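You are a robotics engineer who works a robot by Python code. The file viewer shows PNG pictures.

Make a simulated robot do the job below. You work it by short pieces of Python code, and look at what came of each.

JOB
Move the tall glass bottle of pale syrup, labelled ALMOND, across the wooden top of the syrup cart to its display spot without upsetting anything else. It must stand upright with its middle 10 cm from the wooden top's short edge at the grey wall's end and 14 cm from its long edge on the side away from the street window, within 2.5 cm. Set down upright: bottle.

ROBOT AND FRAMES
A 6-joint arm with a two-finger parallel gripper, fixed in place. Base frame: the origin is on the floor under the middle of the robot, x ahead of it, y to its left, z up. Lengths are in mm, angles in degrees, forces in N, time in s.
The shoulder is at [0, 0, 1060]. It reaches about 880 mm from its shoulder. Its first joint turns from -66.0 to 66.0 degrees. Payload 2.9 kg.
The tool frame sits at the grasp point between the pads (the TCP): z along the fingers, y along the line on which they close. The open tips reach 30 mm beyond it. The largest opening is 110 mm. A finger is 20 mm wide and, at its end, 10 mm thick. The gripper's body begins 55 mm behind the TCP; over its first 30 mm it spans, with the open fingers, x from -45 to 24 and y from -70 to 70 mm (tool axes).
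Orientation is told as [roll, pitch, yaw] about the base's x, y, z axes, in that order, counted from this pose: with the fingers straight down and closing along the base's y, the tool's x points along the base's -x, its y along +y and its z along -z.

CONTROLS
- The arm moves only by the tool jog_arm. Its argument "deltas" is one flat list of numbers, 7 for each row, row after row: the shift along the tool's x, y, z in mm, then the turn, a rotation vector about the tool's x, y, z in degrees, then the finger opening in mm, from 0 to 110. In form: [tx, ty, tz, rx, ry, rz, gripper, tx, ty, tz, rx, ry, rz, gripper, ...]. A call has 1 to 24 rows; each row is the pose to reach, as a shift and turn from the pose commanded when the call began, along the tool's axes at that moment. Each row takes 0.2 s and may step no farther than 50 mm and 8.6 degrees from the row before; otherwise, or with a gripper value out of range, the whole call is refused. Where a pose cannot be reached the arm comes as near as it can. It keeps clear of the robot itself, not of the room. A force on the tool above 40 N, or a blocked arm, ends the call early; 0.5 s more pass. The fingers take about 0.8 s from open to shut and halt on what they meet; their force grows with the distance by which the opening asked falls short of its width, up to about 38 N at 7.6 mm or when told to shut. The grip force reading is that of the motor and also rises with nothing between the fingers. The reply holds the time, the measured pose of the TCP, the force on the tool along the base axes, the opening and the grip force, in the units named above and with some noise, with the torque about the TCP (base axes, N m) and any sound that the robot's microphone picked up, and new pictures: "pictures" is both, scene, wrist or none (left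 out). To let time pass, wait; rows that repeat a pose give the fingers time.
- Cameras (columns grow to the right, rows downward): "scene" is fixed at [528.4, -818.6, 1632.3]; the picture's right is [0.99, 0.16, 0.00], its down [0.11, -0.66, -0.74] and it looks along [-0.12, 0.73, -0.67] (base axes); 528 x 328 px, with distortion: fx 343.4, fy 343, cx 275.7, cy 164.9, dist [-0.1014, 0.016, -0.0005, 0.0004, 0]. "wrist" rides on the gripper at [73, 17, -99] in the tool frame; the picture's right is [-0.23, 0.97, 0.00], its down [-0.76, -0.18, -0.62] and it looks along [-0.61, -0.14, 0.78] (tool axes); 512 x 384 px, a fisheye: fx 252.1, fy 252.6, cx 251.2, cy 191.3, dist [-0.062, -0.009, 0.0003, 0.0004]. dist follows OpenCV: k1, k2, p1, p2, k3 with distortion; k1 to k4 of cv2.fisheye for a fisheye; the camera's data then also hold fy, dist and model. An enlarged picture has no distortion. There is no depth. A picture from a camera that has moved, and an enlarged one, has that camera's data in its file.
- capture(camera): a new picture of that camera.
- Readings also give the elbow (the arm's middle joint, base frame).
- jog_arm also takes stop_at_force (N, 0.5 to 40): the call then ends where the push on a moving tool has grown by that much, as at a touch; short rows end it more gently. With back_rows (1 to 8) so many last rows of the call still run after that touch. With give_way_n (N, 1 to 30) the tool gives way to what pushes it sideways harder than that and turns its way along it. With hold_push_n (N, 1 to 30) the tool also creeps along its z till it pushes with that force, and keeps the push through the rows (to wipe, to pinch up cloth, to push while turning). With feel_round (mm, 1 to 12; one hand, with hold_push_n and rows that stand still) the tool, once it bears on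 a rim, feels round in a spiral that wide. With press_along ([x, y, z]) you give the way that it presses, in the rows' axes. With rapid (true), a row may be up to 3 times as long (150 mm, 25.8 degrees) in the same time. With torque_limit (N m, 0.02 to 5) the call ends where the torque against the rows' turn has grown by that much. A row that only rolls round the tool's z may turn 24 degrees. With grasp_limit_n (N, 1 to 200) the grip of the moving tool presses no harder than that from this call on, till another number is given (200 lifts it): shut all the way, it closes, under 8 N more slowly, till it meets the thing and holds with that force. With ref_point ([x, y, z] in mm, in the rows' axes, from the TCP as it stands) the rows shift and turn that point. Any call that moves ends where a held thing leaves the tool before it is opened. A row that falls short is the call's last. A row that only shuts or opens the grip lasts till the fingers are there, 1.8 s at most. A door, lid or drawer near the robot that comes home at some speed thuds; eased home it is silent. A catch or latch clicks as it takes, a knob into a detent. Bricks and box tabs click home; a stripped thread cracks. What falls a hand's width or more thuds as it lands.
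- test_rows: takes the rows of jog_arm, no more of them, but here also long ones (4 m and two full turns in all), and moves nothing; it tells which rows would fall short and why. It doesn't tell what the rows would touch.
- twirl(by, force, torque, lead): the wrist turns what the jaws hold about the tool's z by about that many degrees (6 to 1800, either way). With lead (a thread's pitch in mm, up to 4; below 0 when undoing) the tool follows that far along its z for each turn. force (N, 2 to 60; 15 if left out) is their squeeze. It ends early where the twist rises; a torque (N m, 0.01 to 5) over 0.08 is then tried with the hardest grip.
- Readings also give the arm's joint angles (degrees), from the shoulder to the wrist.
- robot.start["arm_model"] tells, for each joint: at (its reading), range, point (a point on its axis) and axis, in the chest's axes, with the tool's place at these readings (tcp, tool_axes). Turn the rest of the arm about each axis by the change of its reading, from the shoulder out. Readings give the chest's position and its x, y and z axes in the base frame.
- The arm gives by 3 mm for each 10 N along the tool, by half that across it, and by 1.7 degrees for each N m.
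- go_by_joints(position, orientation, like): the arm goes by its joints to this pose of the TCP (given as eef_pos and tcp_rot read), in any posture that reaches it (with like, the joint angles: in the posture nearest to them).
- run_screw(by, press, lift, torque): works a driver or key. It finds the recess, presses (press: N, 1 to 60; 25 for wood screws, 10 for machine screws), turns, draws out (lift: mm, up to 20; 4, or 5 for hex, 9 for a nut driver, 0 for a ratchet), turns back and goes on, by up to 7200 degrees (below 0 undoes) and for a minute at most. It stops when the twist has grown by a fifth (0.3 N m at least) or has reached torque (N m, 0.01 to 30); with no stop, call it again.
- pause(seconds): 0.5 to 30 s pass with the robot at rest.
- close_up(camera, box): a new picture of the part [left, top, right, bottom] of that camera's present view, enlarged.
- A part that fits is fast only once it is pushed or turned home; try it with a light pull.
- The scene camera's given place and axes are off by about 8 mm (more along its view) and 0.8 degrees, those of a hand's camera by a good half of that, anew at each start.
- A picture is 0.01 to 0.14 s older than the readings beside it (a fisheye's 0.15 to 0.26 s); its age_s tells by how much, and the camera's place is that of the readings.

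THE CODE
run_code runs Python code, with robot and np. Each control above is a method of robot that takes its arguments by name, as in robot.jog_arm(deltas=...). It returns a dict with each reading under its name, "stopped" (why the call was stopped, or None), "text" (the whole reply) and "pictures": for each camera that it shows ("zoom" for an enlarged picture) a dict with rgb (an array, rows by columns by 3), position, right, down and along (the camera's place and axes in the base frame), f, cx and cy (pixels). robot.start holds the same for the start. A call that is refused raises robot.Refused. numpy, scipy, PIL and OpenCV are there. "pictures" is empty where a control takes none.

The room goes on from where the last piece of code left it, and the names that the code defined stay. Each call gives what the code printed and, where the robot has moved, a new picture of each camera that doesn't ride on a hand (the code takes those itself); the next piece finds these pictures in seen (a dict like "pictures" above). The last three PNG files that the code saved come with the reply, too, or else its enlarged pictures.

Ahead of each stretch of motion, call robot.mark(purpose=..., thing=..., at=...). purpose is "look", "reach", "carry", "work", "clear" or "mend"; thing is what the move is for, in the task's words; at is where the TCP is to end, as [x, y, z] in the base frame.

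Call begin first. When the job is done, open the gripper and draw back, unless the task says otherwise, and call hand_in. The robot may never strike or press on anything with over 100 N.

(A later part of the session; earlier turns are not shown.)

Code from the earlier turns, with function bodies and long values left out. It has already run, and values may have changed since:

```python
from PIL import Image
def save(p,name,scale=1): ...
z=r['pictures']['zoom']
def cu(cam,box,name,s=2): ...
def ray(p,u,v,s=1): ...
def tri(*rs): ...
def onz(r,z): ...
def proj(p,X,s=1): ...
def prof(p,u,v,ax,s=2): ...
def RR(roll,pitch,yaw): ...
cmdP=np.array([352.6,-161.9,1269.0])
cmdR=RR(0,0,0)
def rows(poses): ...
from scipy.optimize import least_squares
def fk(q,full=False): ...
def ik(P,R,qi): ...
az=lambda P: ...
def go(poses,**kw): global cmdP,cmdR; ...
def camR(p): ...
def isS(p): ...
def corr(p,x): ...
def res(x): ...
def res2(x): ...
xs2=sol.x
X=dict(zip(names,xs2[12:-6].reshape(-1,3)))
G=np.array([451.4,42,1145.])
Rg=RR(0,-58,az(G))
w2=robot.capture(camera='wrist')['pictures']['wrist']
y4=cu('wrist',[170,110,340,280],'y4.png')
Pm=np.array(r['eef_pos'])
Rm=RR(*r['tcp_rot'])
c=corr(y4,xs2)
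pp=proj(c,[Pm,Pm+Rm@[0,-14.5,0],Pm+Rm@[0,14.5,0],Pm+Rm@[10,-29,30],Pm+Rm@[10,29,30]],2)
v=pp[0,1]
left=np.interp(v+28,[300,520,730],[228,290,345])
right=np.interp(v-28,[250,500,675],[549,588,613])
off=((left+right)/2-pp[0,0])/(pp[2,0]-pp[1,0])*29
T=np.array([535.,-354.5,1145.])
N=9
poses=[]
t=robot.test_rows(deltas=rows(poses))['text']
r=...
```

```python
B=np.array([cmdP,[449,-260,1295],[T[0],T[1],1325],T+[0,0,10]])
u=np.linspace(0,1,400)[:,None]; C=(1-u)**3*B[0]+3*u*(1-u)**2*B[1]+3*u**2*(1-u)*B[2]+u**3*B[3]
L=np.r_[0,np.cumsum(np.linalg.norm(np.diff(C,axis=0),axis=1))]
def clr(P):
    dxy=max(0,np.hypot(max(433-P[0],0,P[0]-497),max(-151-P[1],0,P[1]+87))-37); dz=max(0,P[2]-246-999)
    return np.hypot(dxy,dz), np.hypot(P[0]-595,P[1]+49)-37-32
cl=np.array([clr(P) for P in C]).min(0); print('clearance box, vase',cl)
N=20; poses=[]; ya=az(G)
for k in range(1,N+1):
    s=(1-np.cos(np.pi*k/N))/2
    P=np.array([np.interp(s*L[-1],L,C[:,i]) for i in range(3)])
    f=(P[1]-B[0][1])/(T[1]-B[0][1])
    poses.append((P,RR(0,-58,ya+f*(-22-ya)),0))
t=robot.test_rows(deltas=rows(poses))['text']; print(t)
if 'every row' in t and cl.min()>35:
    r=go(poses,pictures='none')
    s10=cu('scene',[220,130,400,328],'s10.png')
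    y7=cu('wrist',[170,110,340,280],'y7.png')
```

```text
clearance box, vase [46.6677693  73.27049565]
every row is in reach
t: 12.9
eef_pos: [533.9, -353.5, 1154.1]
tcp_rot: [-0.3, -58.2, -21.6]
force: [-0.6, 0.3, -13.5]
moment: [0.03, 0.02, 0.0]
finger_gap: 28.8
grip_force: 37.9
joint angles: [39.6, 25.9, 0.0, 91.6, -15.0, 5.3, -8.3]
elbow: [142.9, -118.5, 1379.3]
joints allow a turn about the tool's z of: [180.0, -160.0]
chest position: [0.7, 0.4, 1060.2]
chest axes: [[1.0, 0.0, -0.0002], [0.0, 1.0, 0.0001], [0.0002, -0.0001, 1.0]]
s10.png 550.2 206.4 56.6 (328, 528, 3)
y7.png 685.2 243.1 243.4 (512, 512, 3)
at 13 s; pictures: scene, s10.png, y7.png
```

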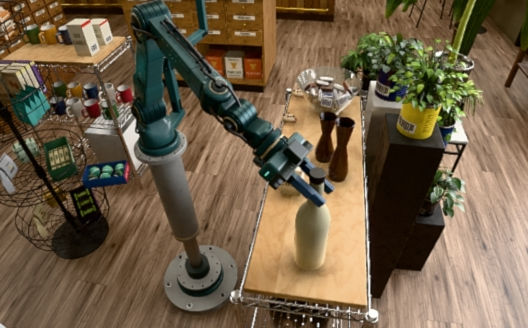

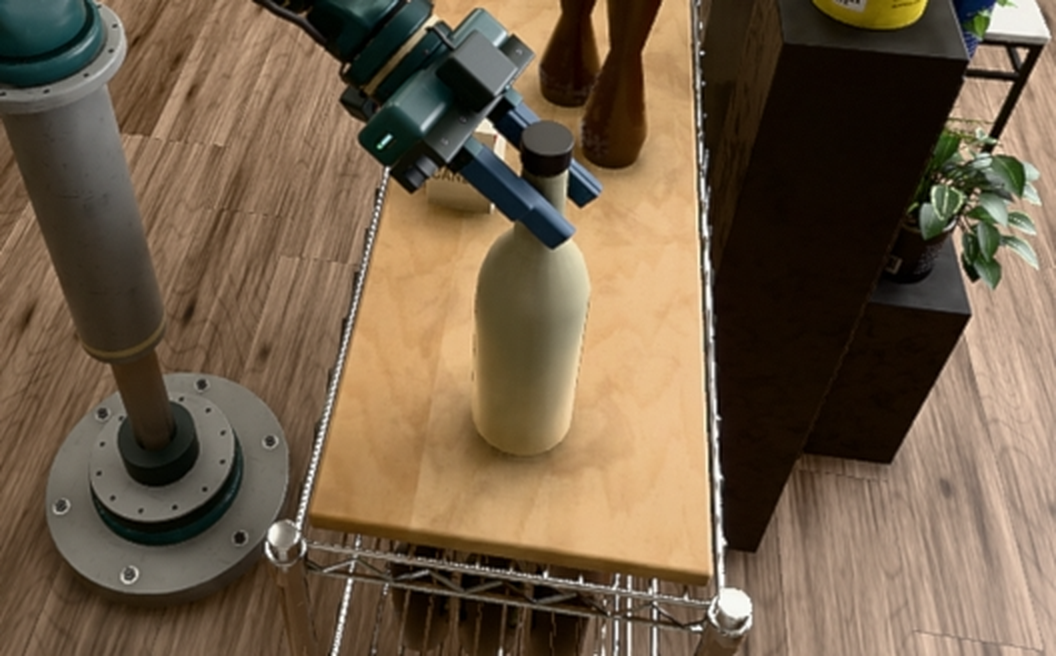

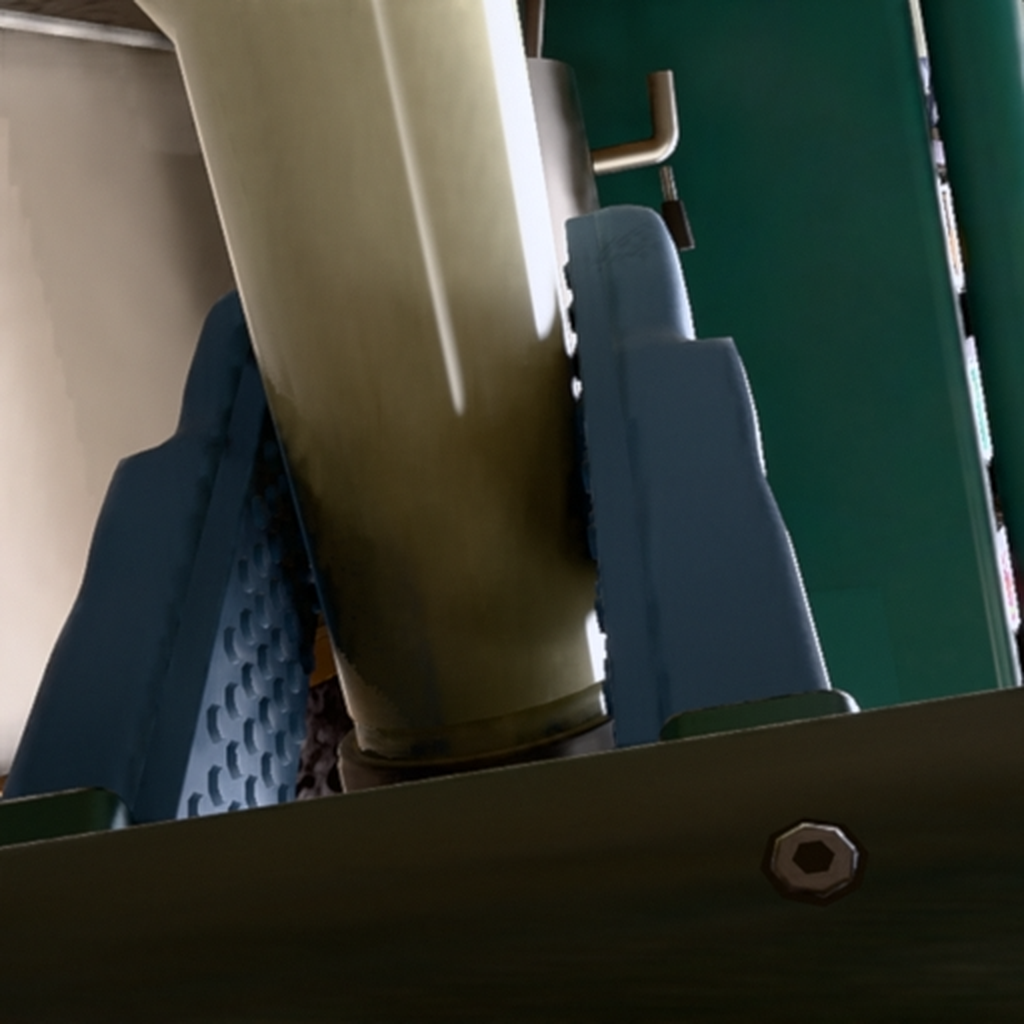

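```python
c=corr(s10,xs2)
pts=np.array([onz(ray(c,*uv,2),909) for uv in [(474,422),(490,445),(523,456),(555,446),(571,428)]])
f=least_squares(lambda v:np.hypot(pts[:,0]-v[0],pts[:,1]-v[1])-36,[535,-350]).x; print('base',f,f-X['A'][:2])
if np.linalg.norm(f-T[:2])<8:
    poses=[(cmdP+[0,0,-d],cmdR,0) for d in [2,4.5,6.5,8,9,10,11,12,13,14]]
    r=go(poses,pictures='none',stop_at_force=9)
    s11=cu('scene',[220,130,400,328],'s11.png')
```

```text
base [ 536.74317564 -356.0568606 ] [141.76989664  98.61570981]
t: 15.5
eef_pos: [533.5, -355.0, 1145.9]
tcp_rot: [-0.1, -58.1, -21.8]
force: [1.2, 0.1, -7.0]
moment: [0.02, 0.04, 0.04]
finger_gap: 28.8
grip_force: 38.7
joint angles: [39.6, 26.3, 0.0, 92.6, -15.0, 4.1, -8.6]
elbow: [146.7, -122.0, 1375.1]
joints allow a turn about the tool's z of: [180.0, -160.0]
chest position: [0.6, 0.4, 1060.2]
chest axes: [[1.0, 0.0, -0.0001], [0.0, 1.0, 0.0001], [0.0001, -0.0001, 1.0]]
stopped in row 10: the force on the tool changed by as much as was asked; the commanded pose now lies on the row's line, as far along as the tool got
s11.png 550.2 206.4 56.6 (328, 528, 3)
at 15 s; pictures: scene, s11.png
```

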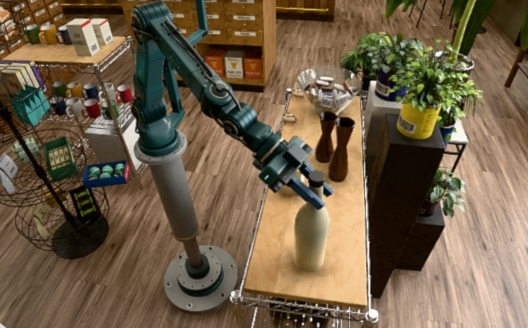

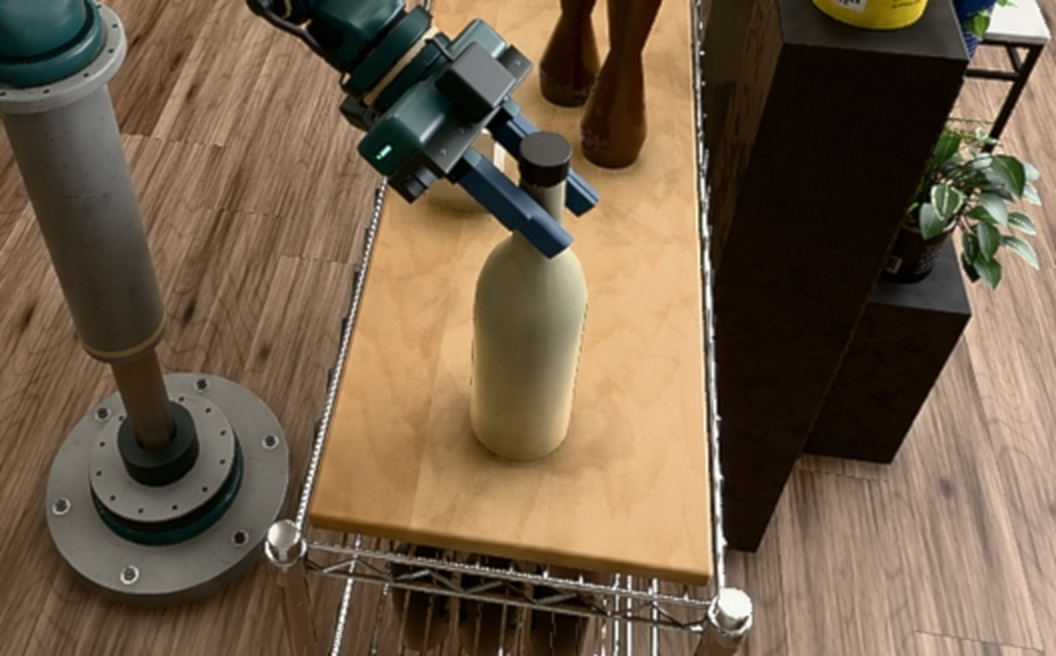

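```python
Pd=cmdP+[0,0,-1.1]; Pe=Pd-120*cmdR[:,2]
robot.mark(purpose='clear',thing='ALMOND syrup bottle',at=[float(x) for x in Pe])
poses=[(Pd,cmdR,0),(Pd,cmdR,70)]
N=7
for k in range(1,N+1):
    s=(1-np.cos(np.pi*k/N))/2; poses.append((Pd+s*(Pe-Pd),cmdR,min(110,70+10*k)))
t=robot.test_rows(deltas=rows(poses))['text']; print(t)
if 'every row' in t:
    r=go(poses,pictures='none')
    s12=cu('scene',[220,150,400,328],'s12.png')
    s13=cu('scene',[240,55,400,205],'s13.png')
    w4=robot.capture(camera='wrist')['pictures']['wrist']; save(w4,'w4.png',2)
```

```text
every row is in reach
t: 18.0
eef_pos: [440.4, -315.0, 1209.0]
tcp_rot: [-0.1, -58.1, -21.8]
force: [-0.6, 1.1, 0.7]
moment: [0.01, 0.02, -0.03]
finger_gap: 110.0
grip_force: 0.0
joint angles: [45.0, 8.8, 0.0, 106.1, -19.7, 8.7, -9.6]
elbow: [62.2, -58.8, 1419.4]
joints allow a turn about the tool's z of: [180.0, -160.0]
chest position: [0.5, 0.5, 1060.2]
chest axes: [[1.0, 0.0, 0.0], [0.0, 1.0, 0.0], [0.0, 0.0, 1.0]]
s12.png 610.7 200.2 26.8 (328, 528, 3)
s13.png 735.3 166.4 241.0 (328, 528, 3)
at 18 s; pictures: scene, s12.png, s13.png, w4.png
```

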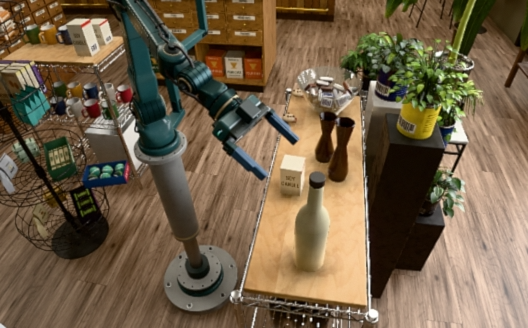

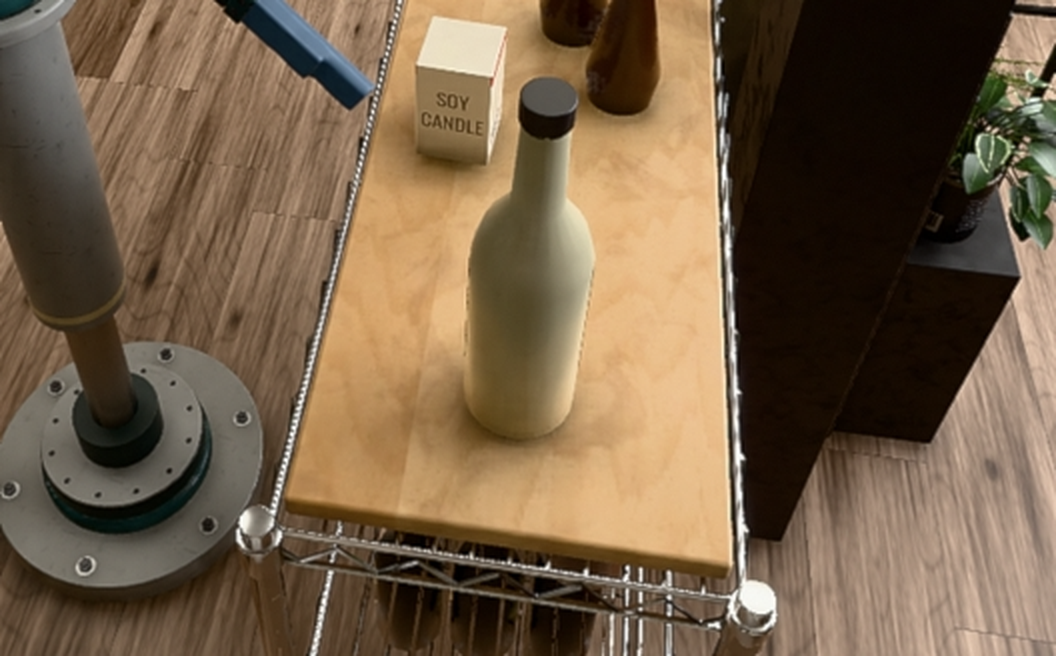

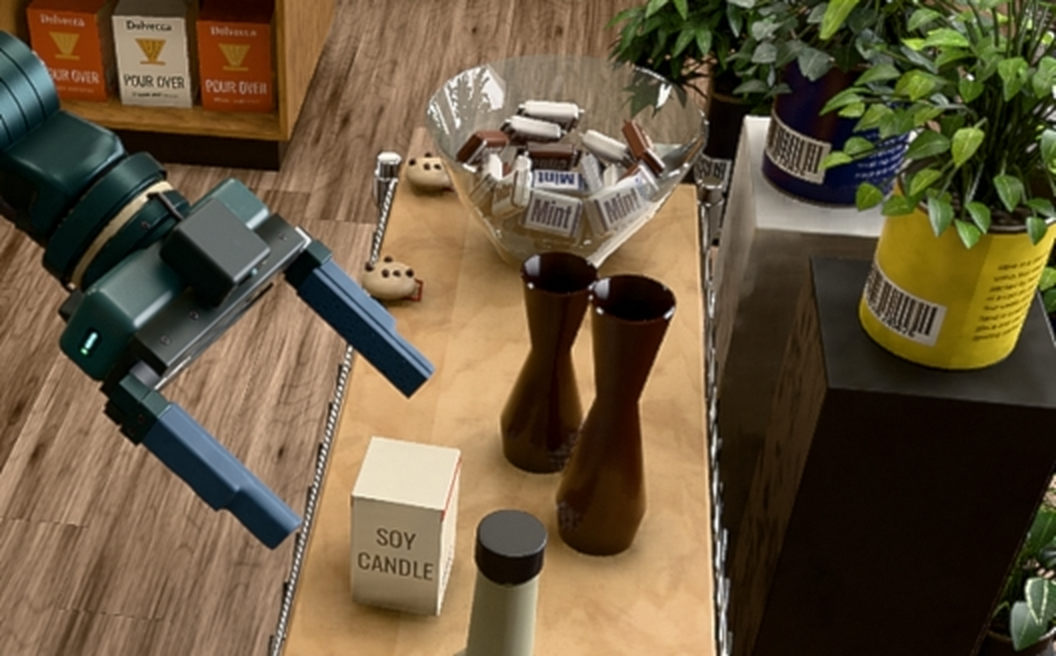

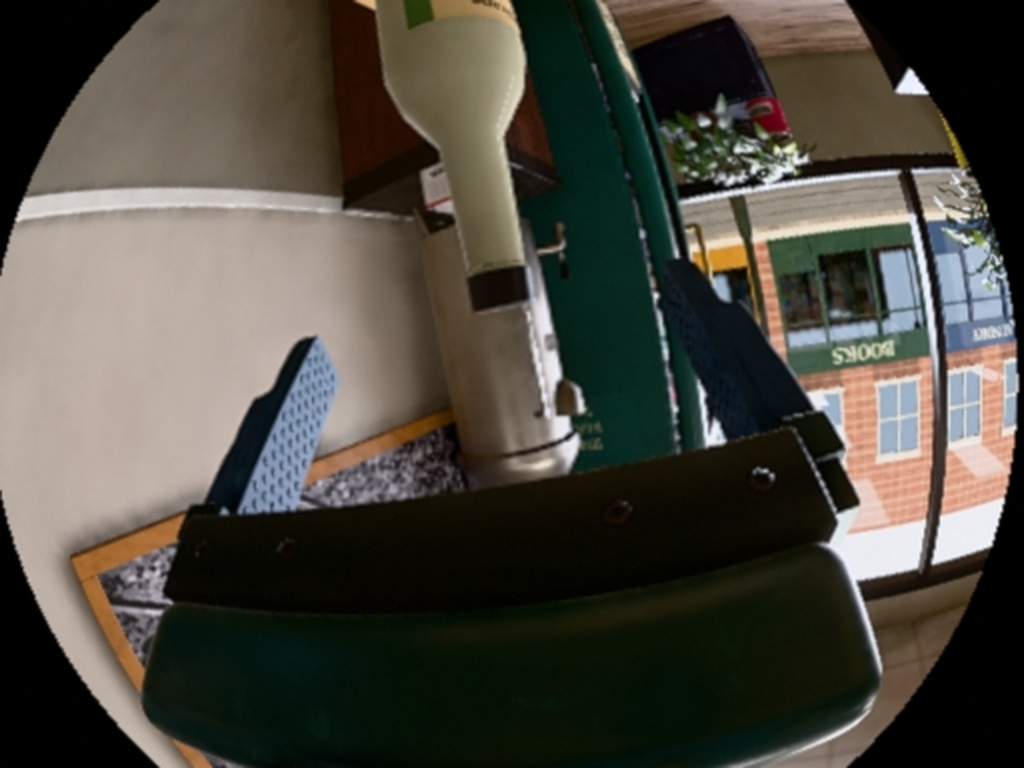

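```python
c=corr(s12,xs2)
A=onz(ray(c,285,499,2),899); Bc=onz(ray(c,730,566,2),899)
cap=tri(ray(c,549,96,2),ray(corr(w4,xs2),502,304,2)); print('A',A,'B',Bc,'cap',cap,cap[0]-A)
pts=np.array([onz(ray(c,*uv,2),900) for uv in [(466,402),(484,427),(519,439),(553,428),(571,408)]])
f=least_squares(lambda v:np.hypot(pts[:,0]-v[0],pts[:,1]-v[1])-36,[535,-350]).x; print('base',f,f-A[:2])
Image.fromarray(np.vstack([z['rgb'],s13['rgb']])).resize((792,984)).save('cmp.png')
y8=cu('wrist',[150,0,310,60],'y8.png')
```

```text
A [ 395.  -454.6  899. ] B [ 673.4 -454.6  899. ] cap (array([ 534.3, -357. , 1184.5]), [0.8, 0.8]) [139.3  97.6 285.5]
base [ 534.75737491 -354.29953545] [139.75737491 100.30046455]
y8.png 554.2 332.9 732.8 (512, 512, 3)
at 18 s; pictures: cmp.png, y8.png
```

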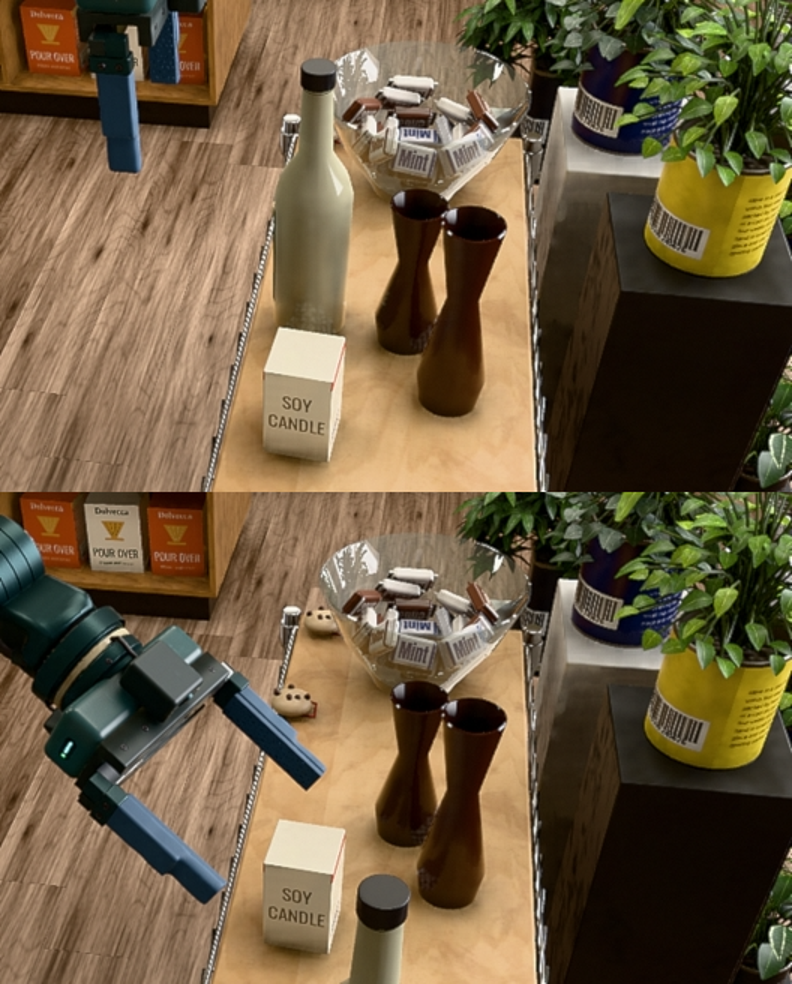

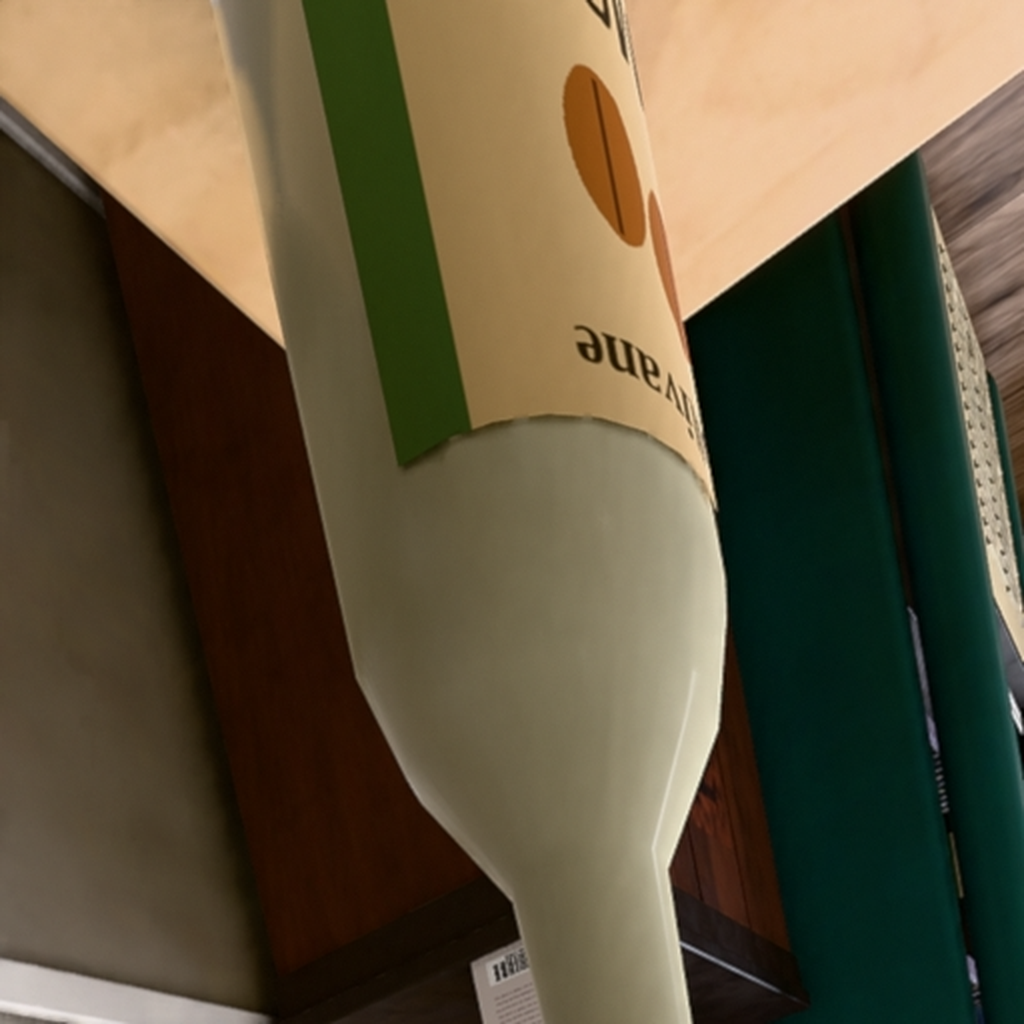

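Request:
hand_in()

```text
Handed in.
```

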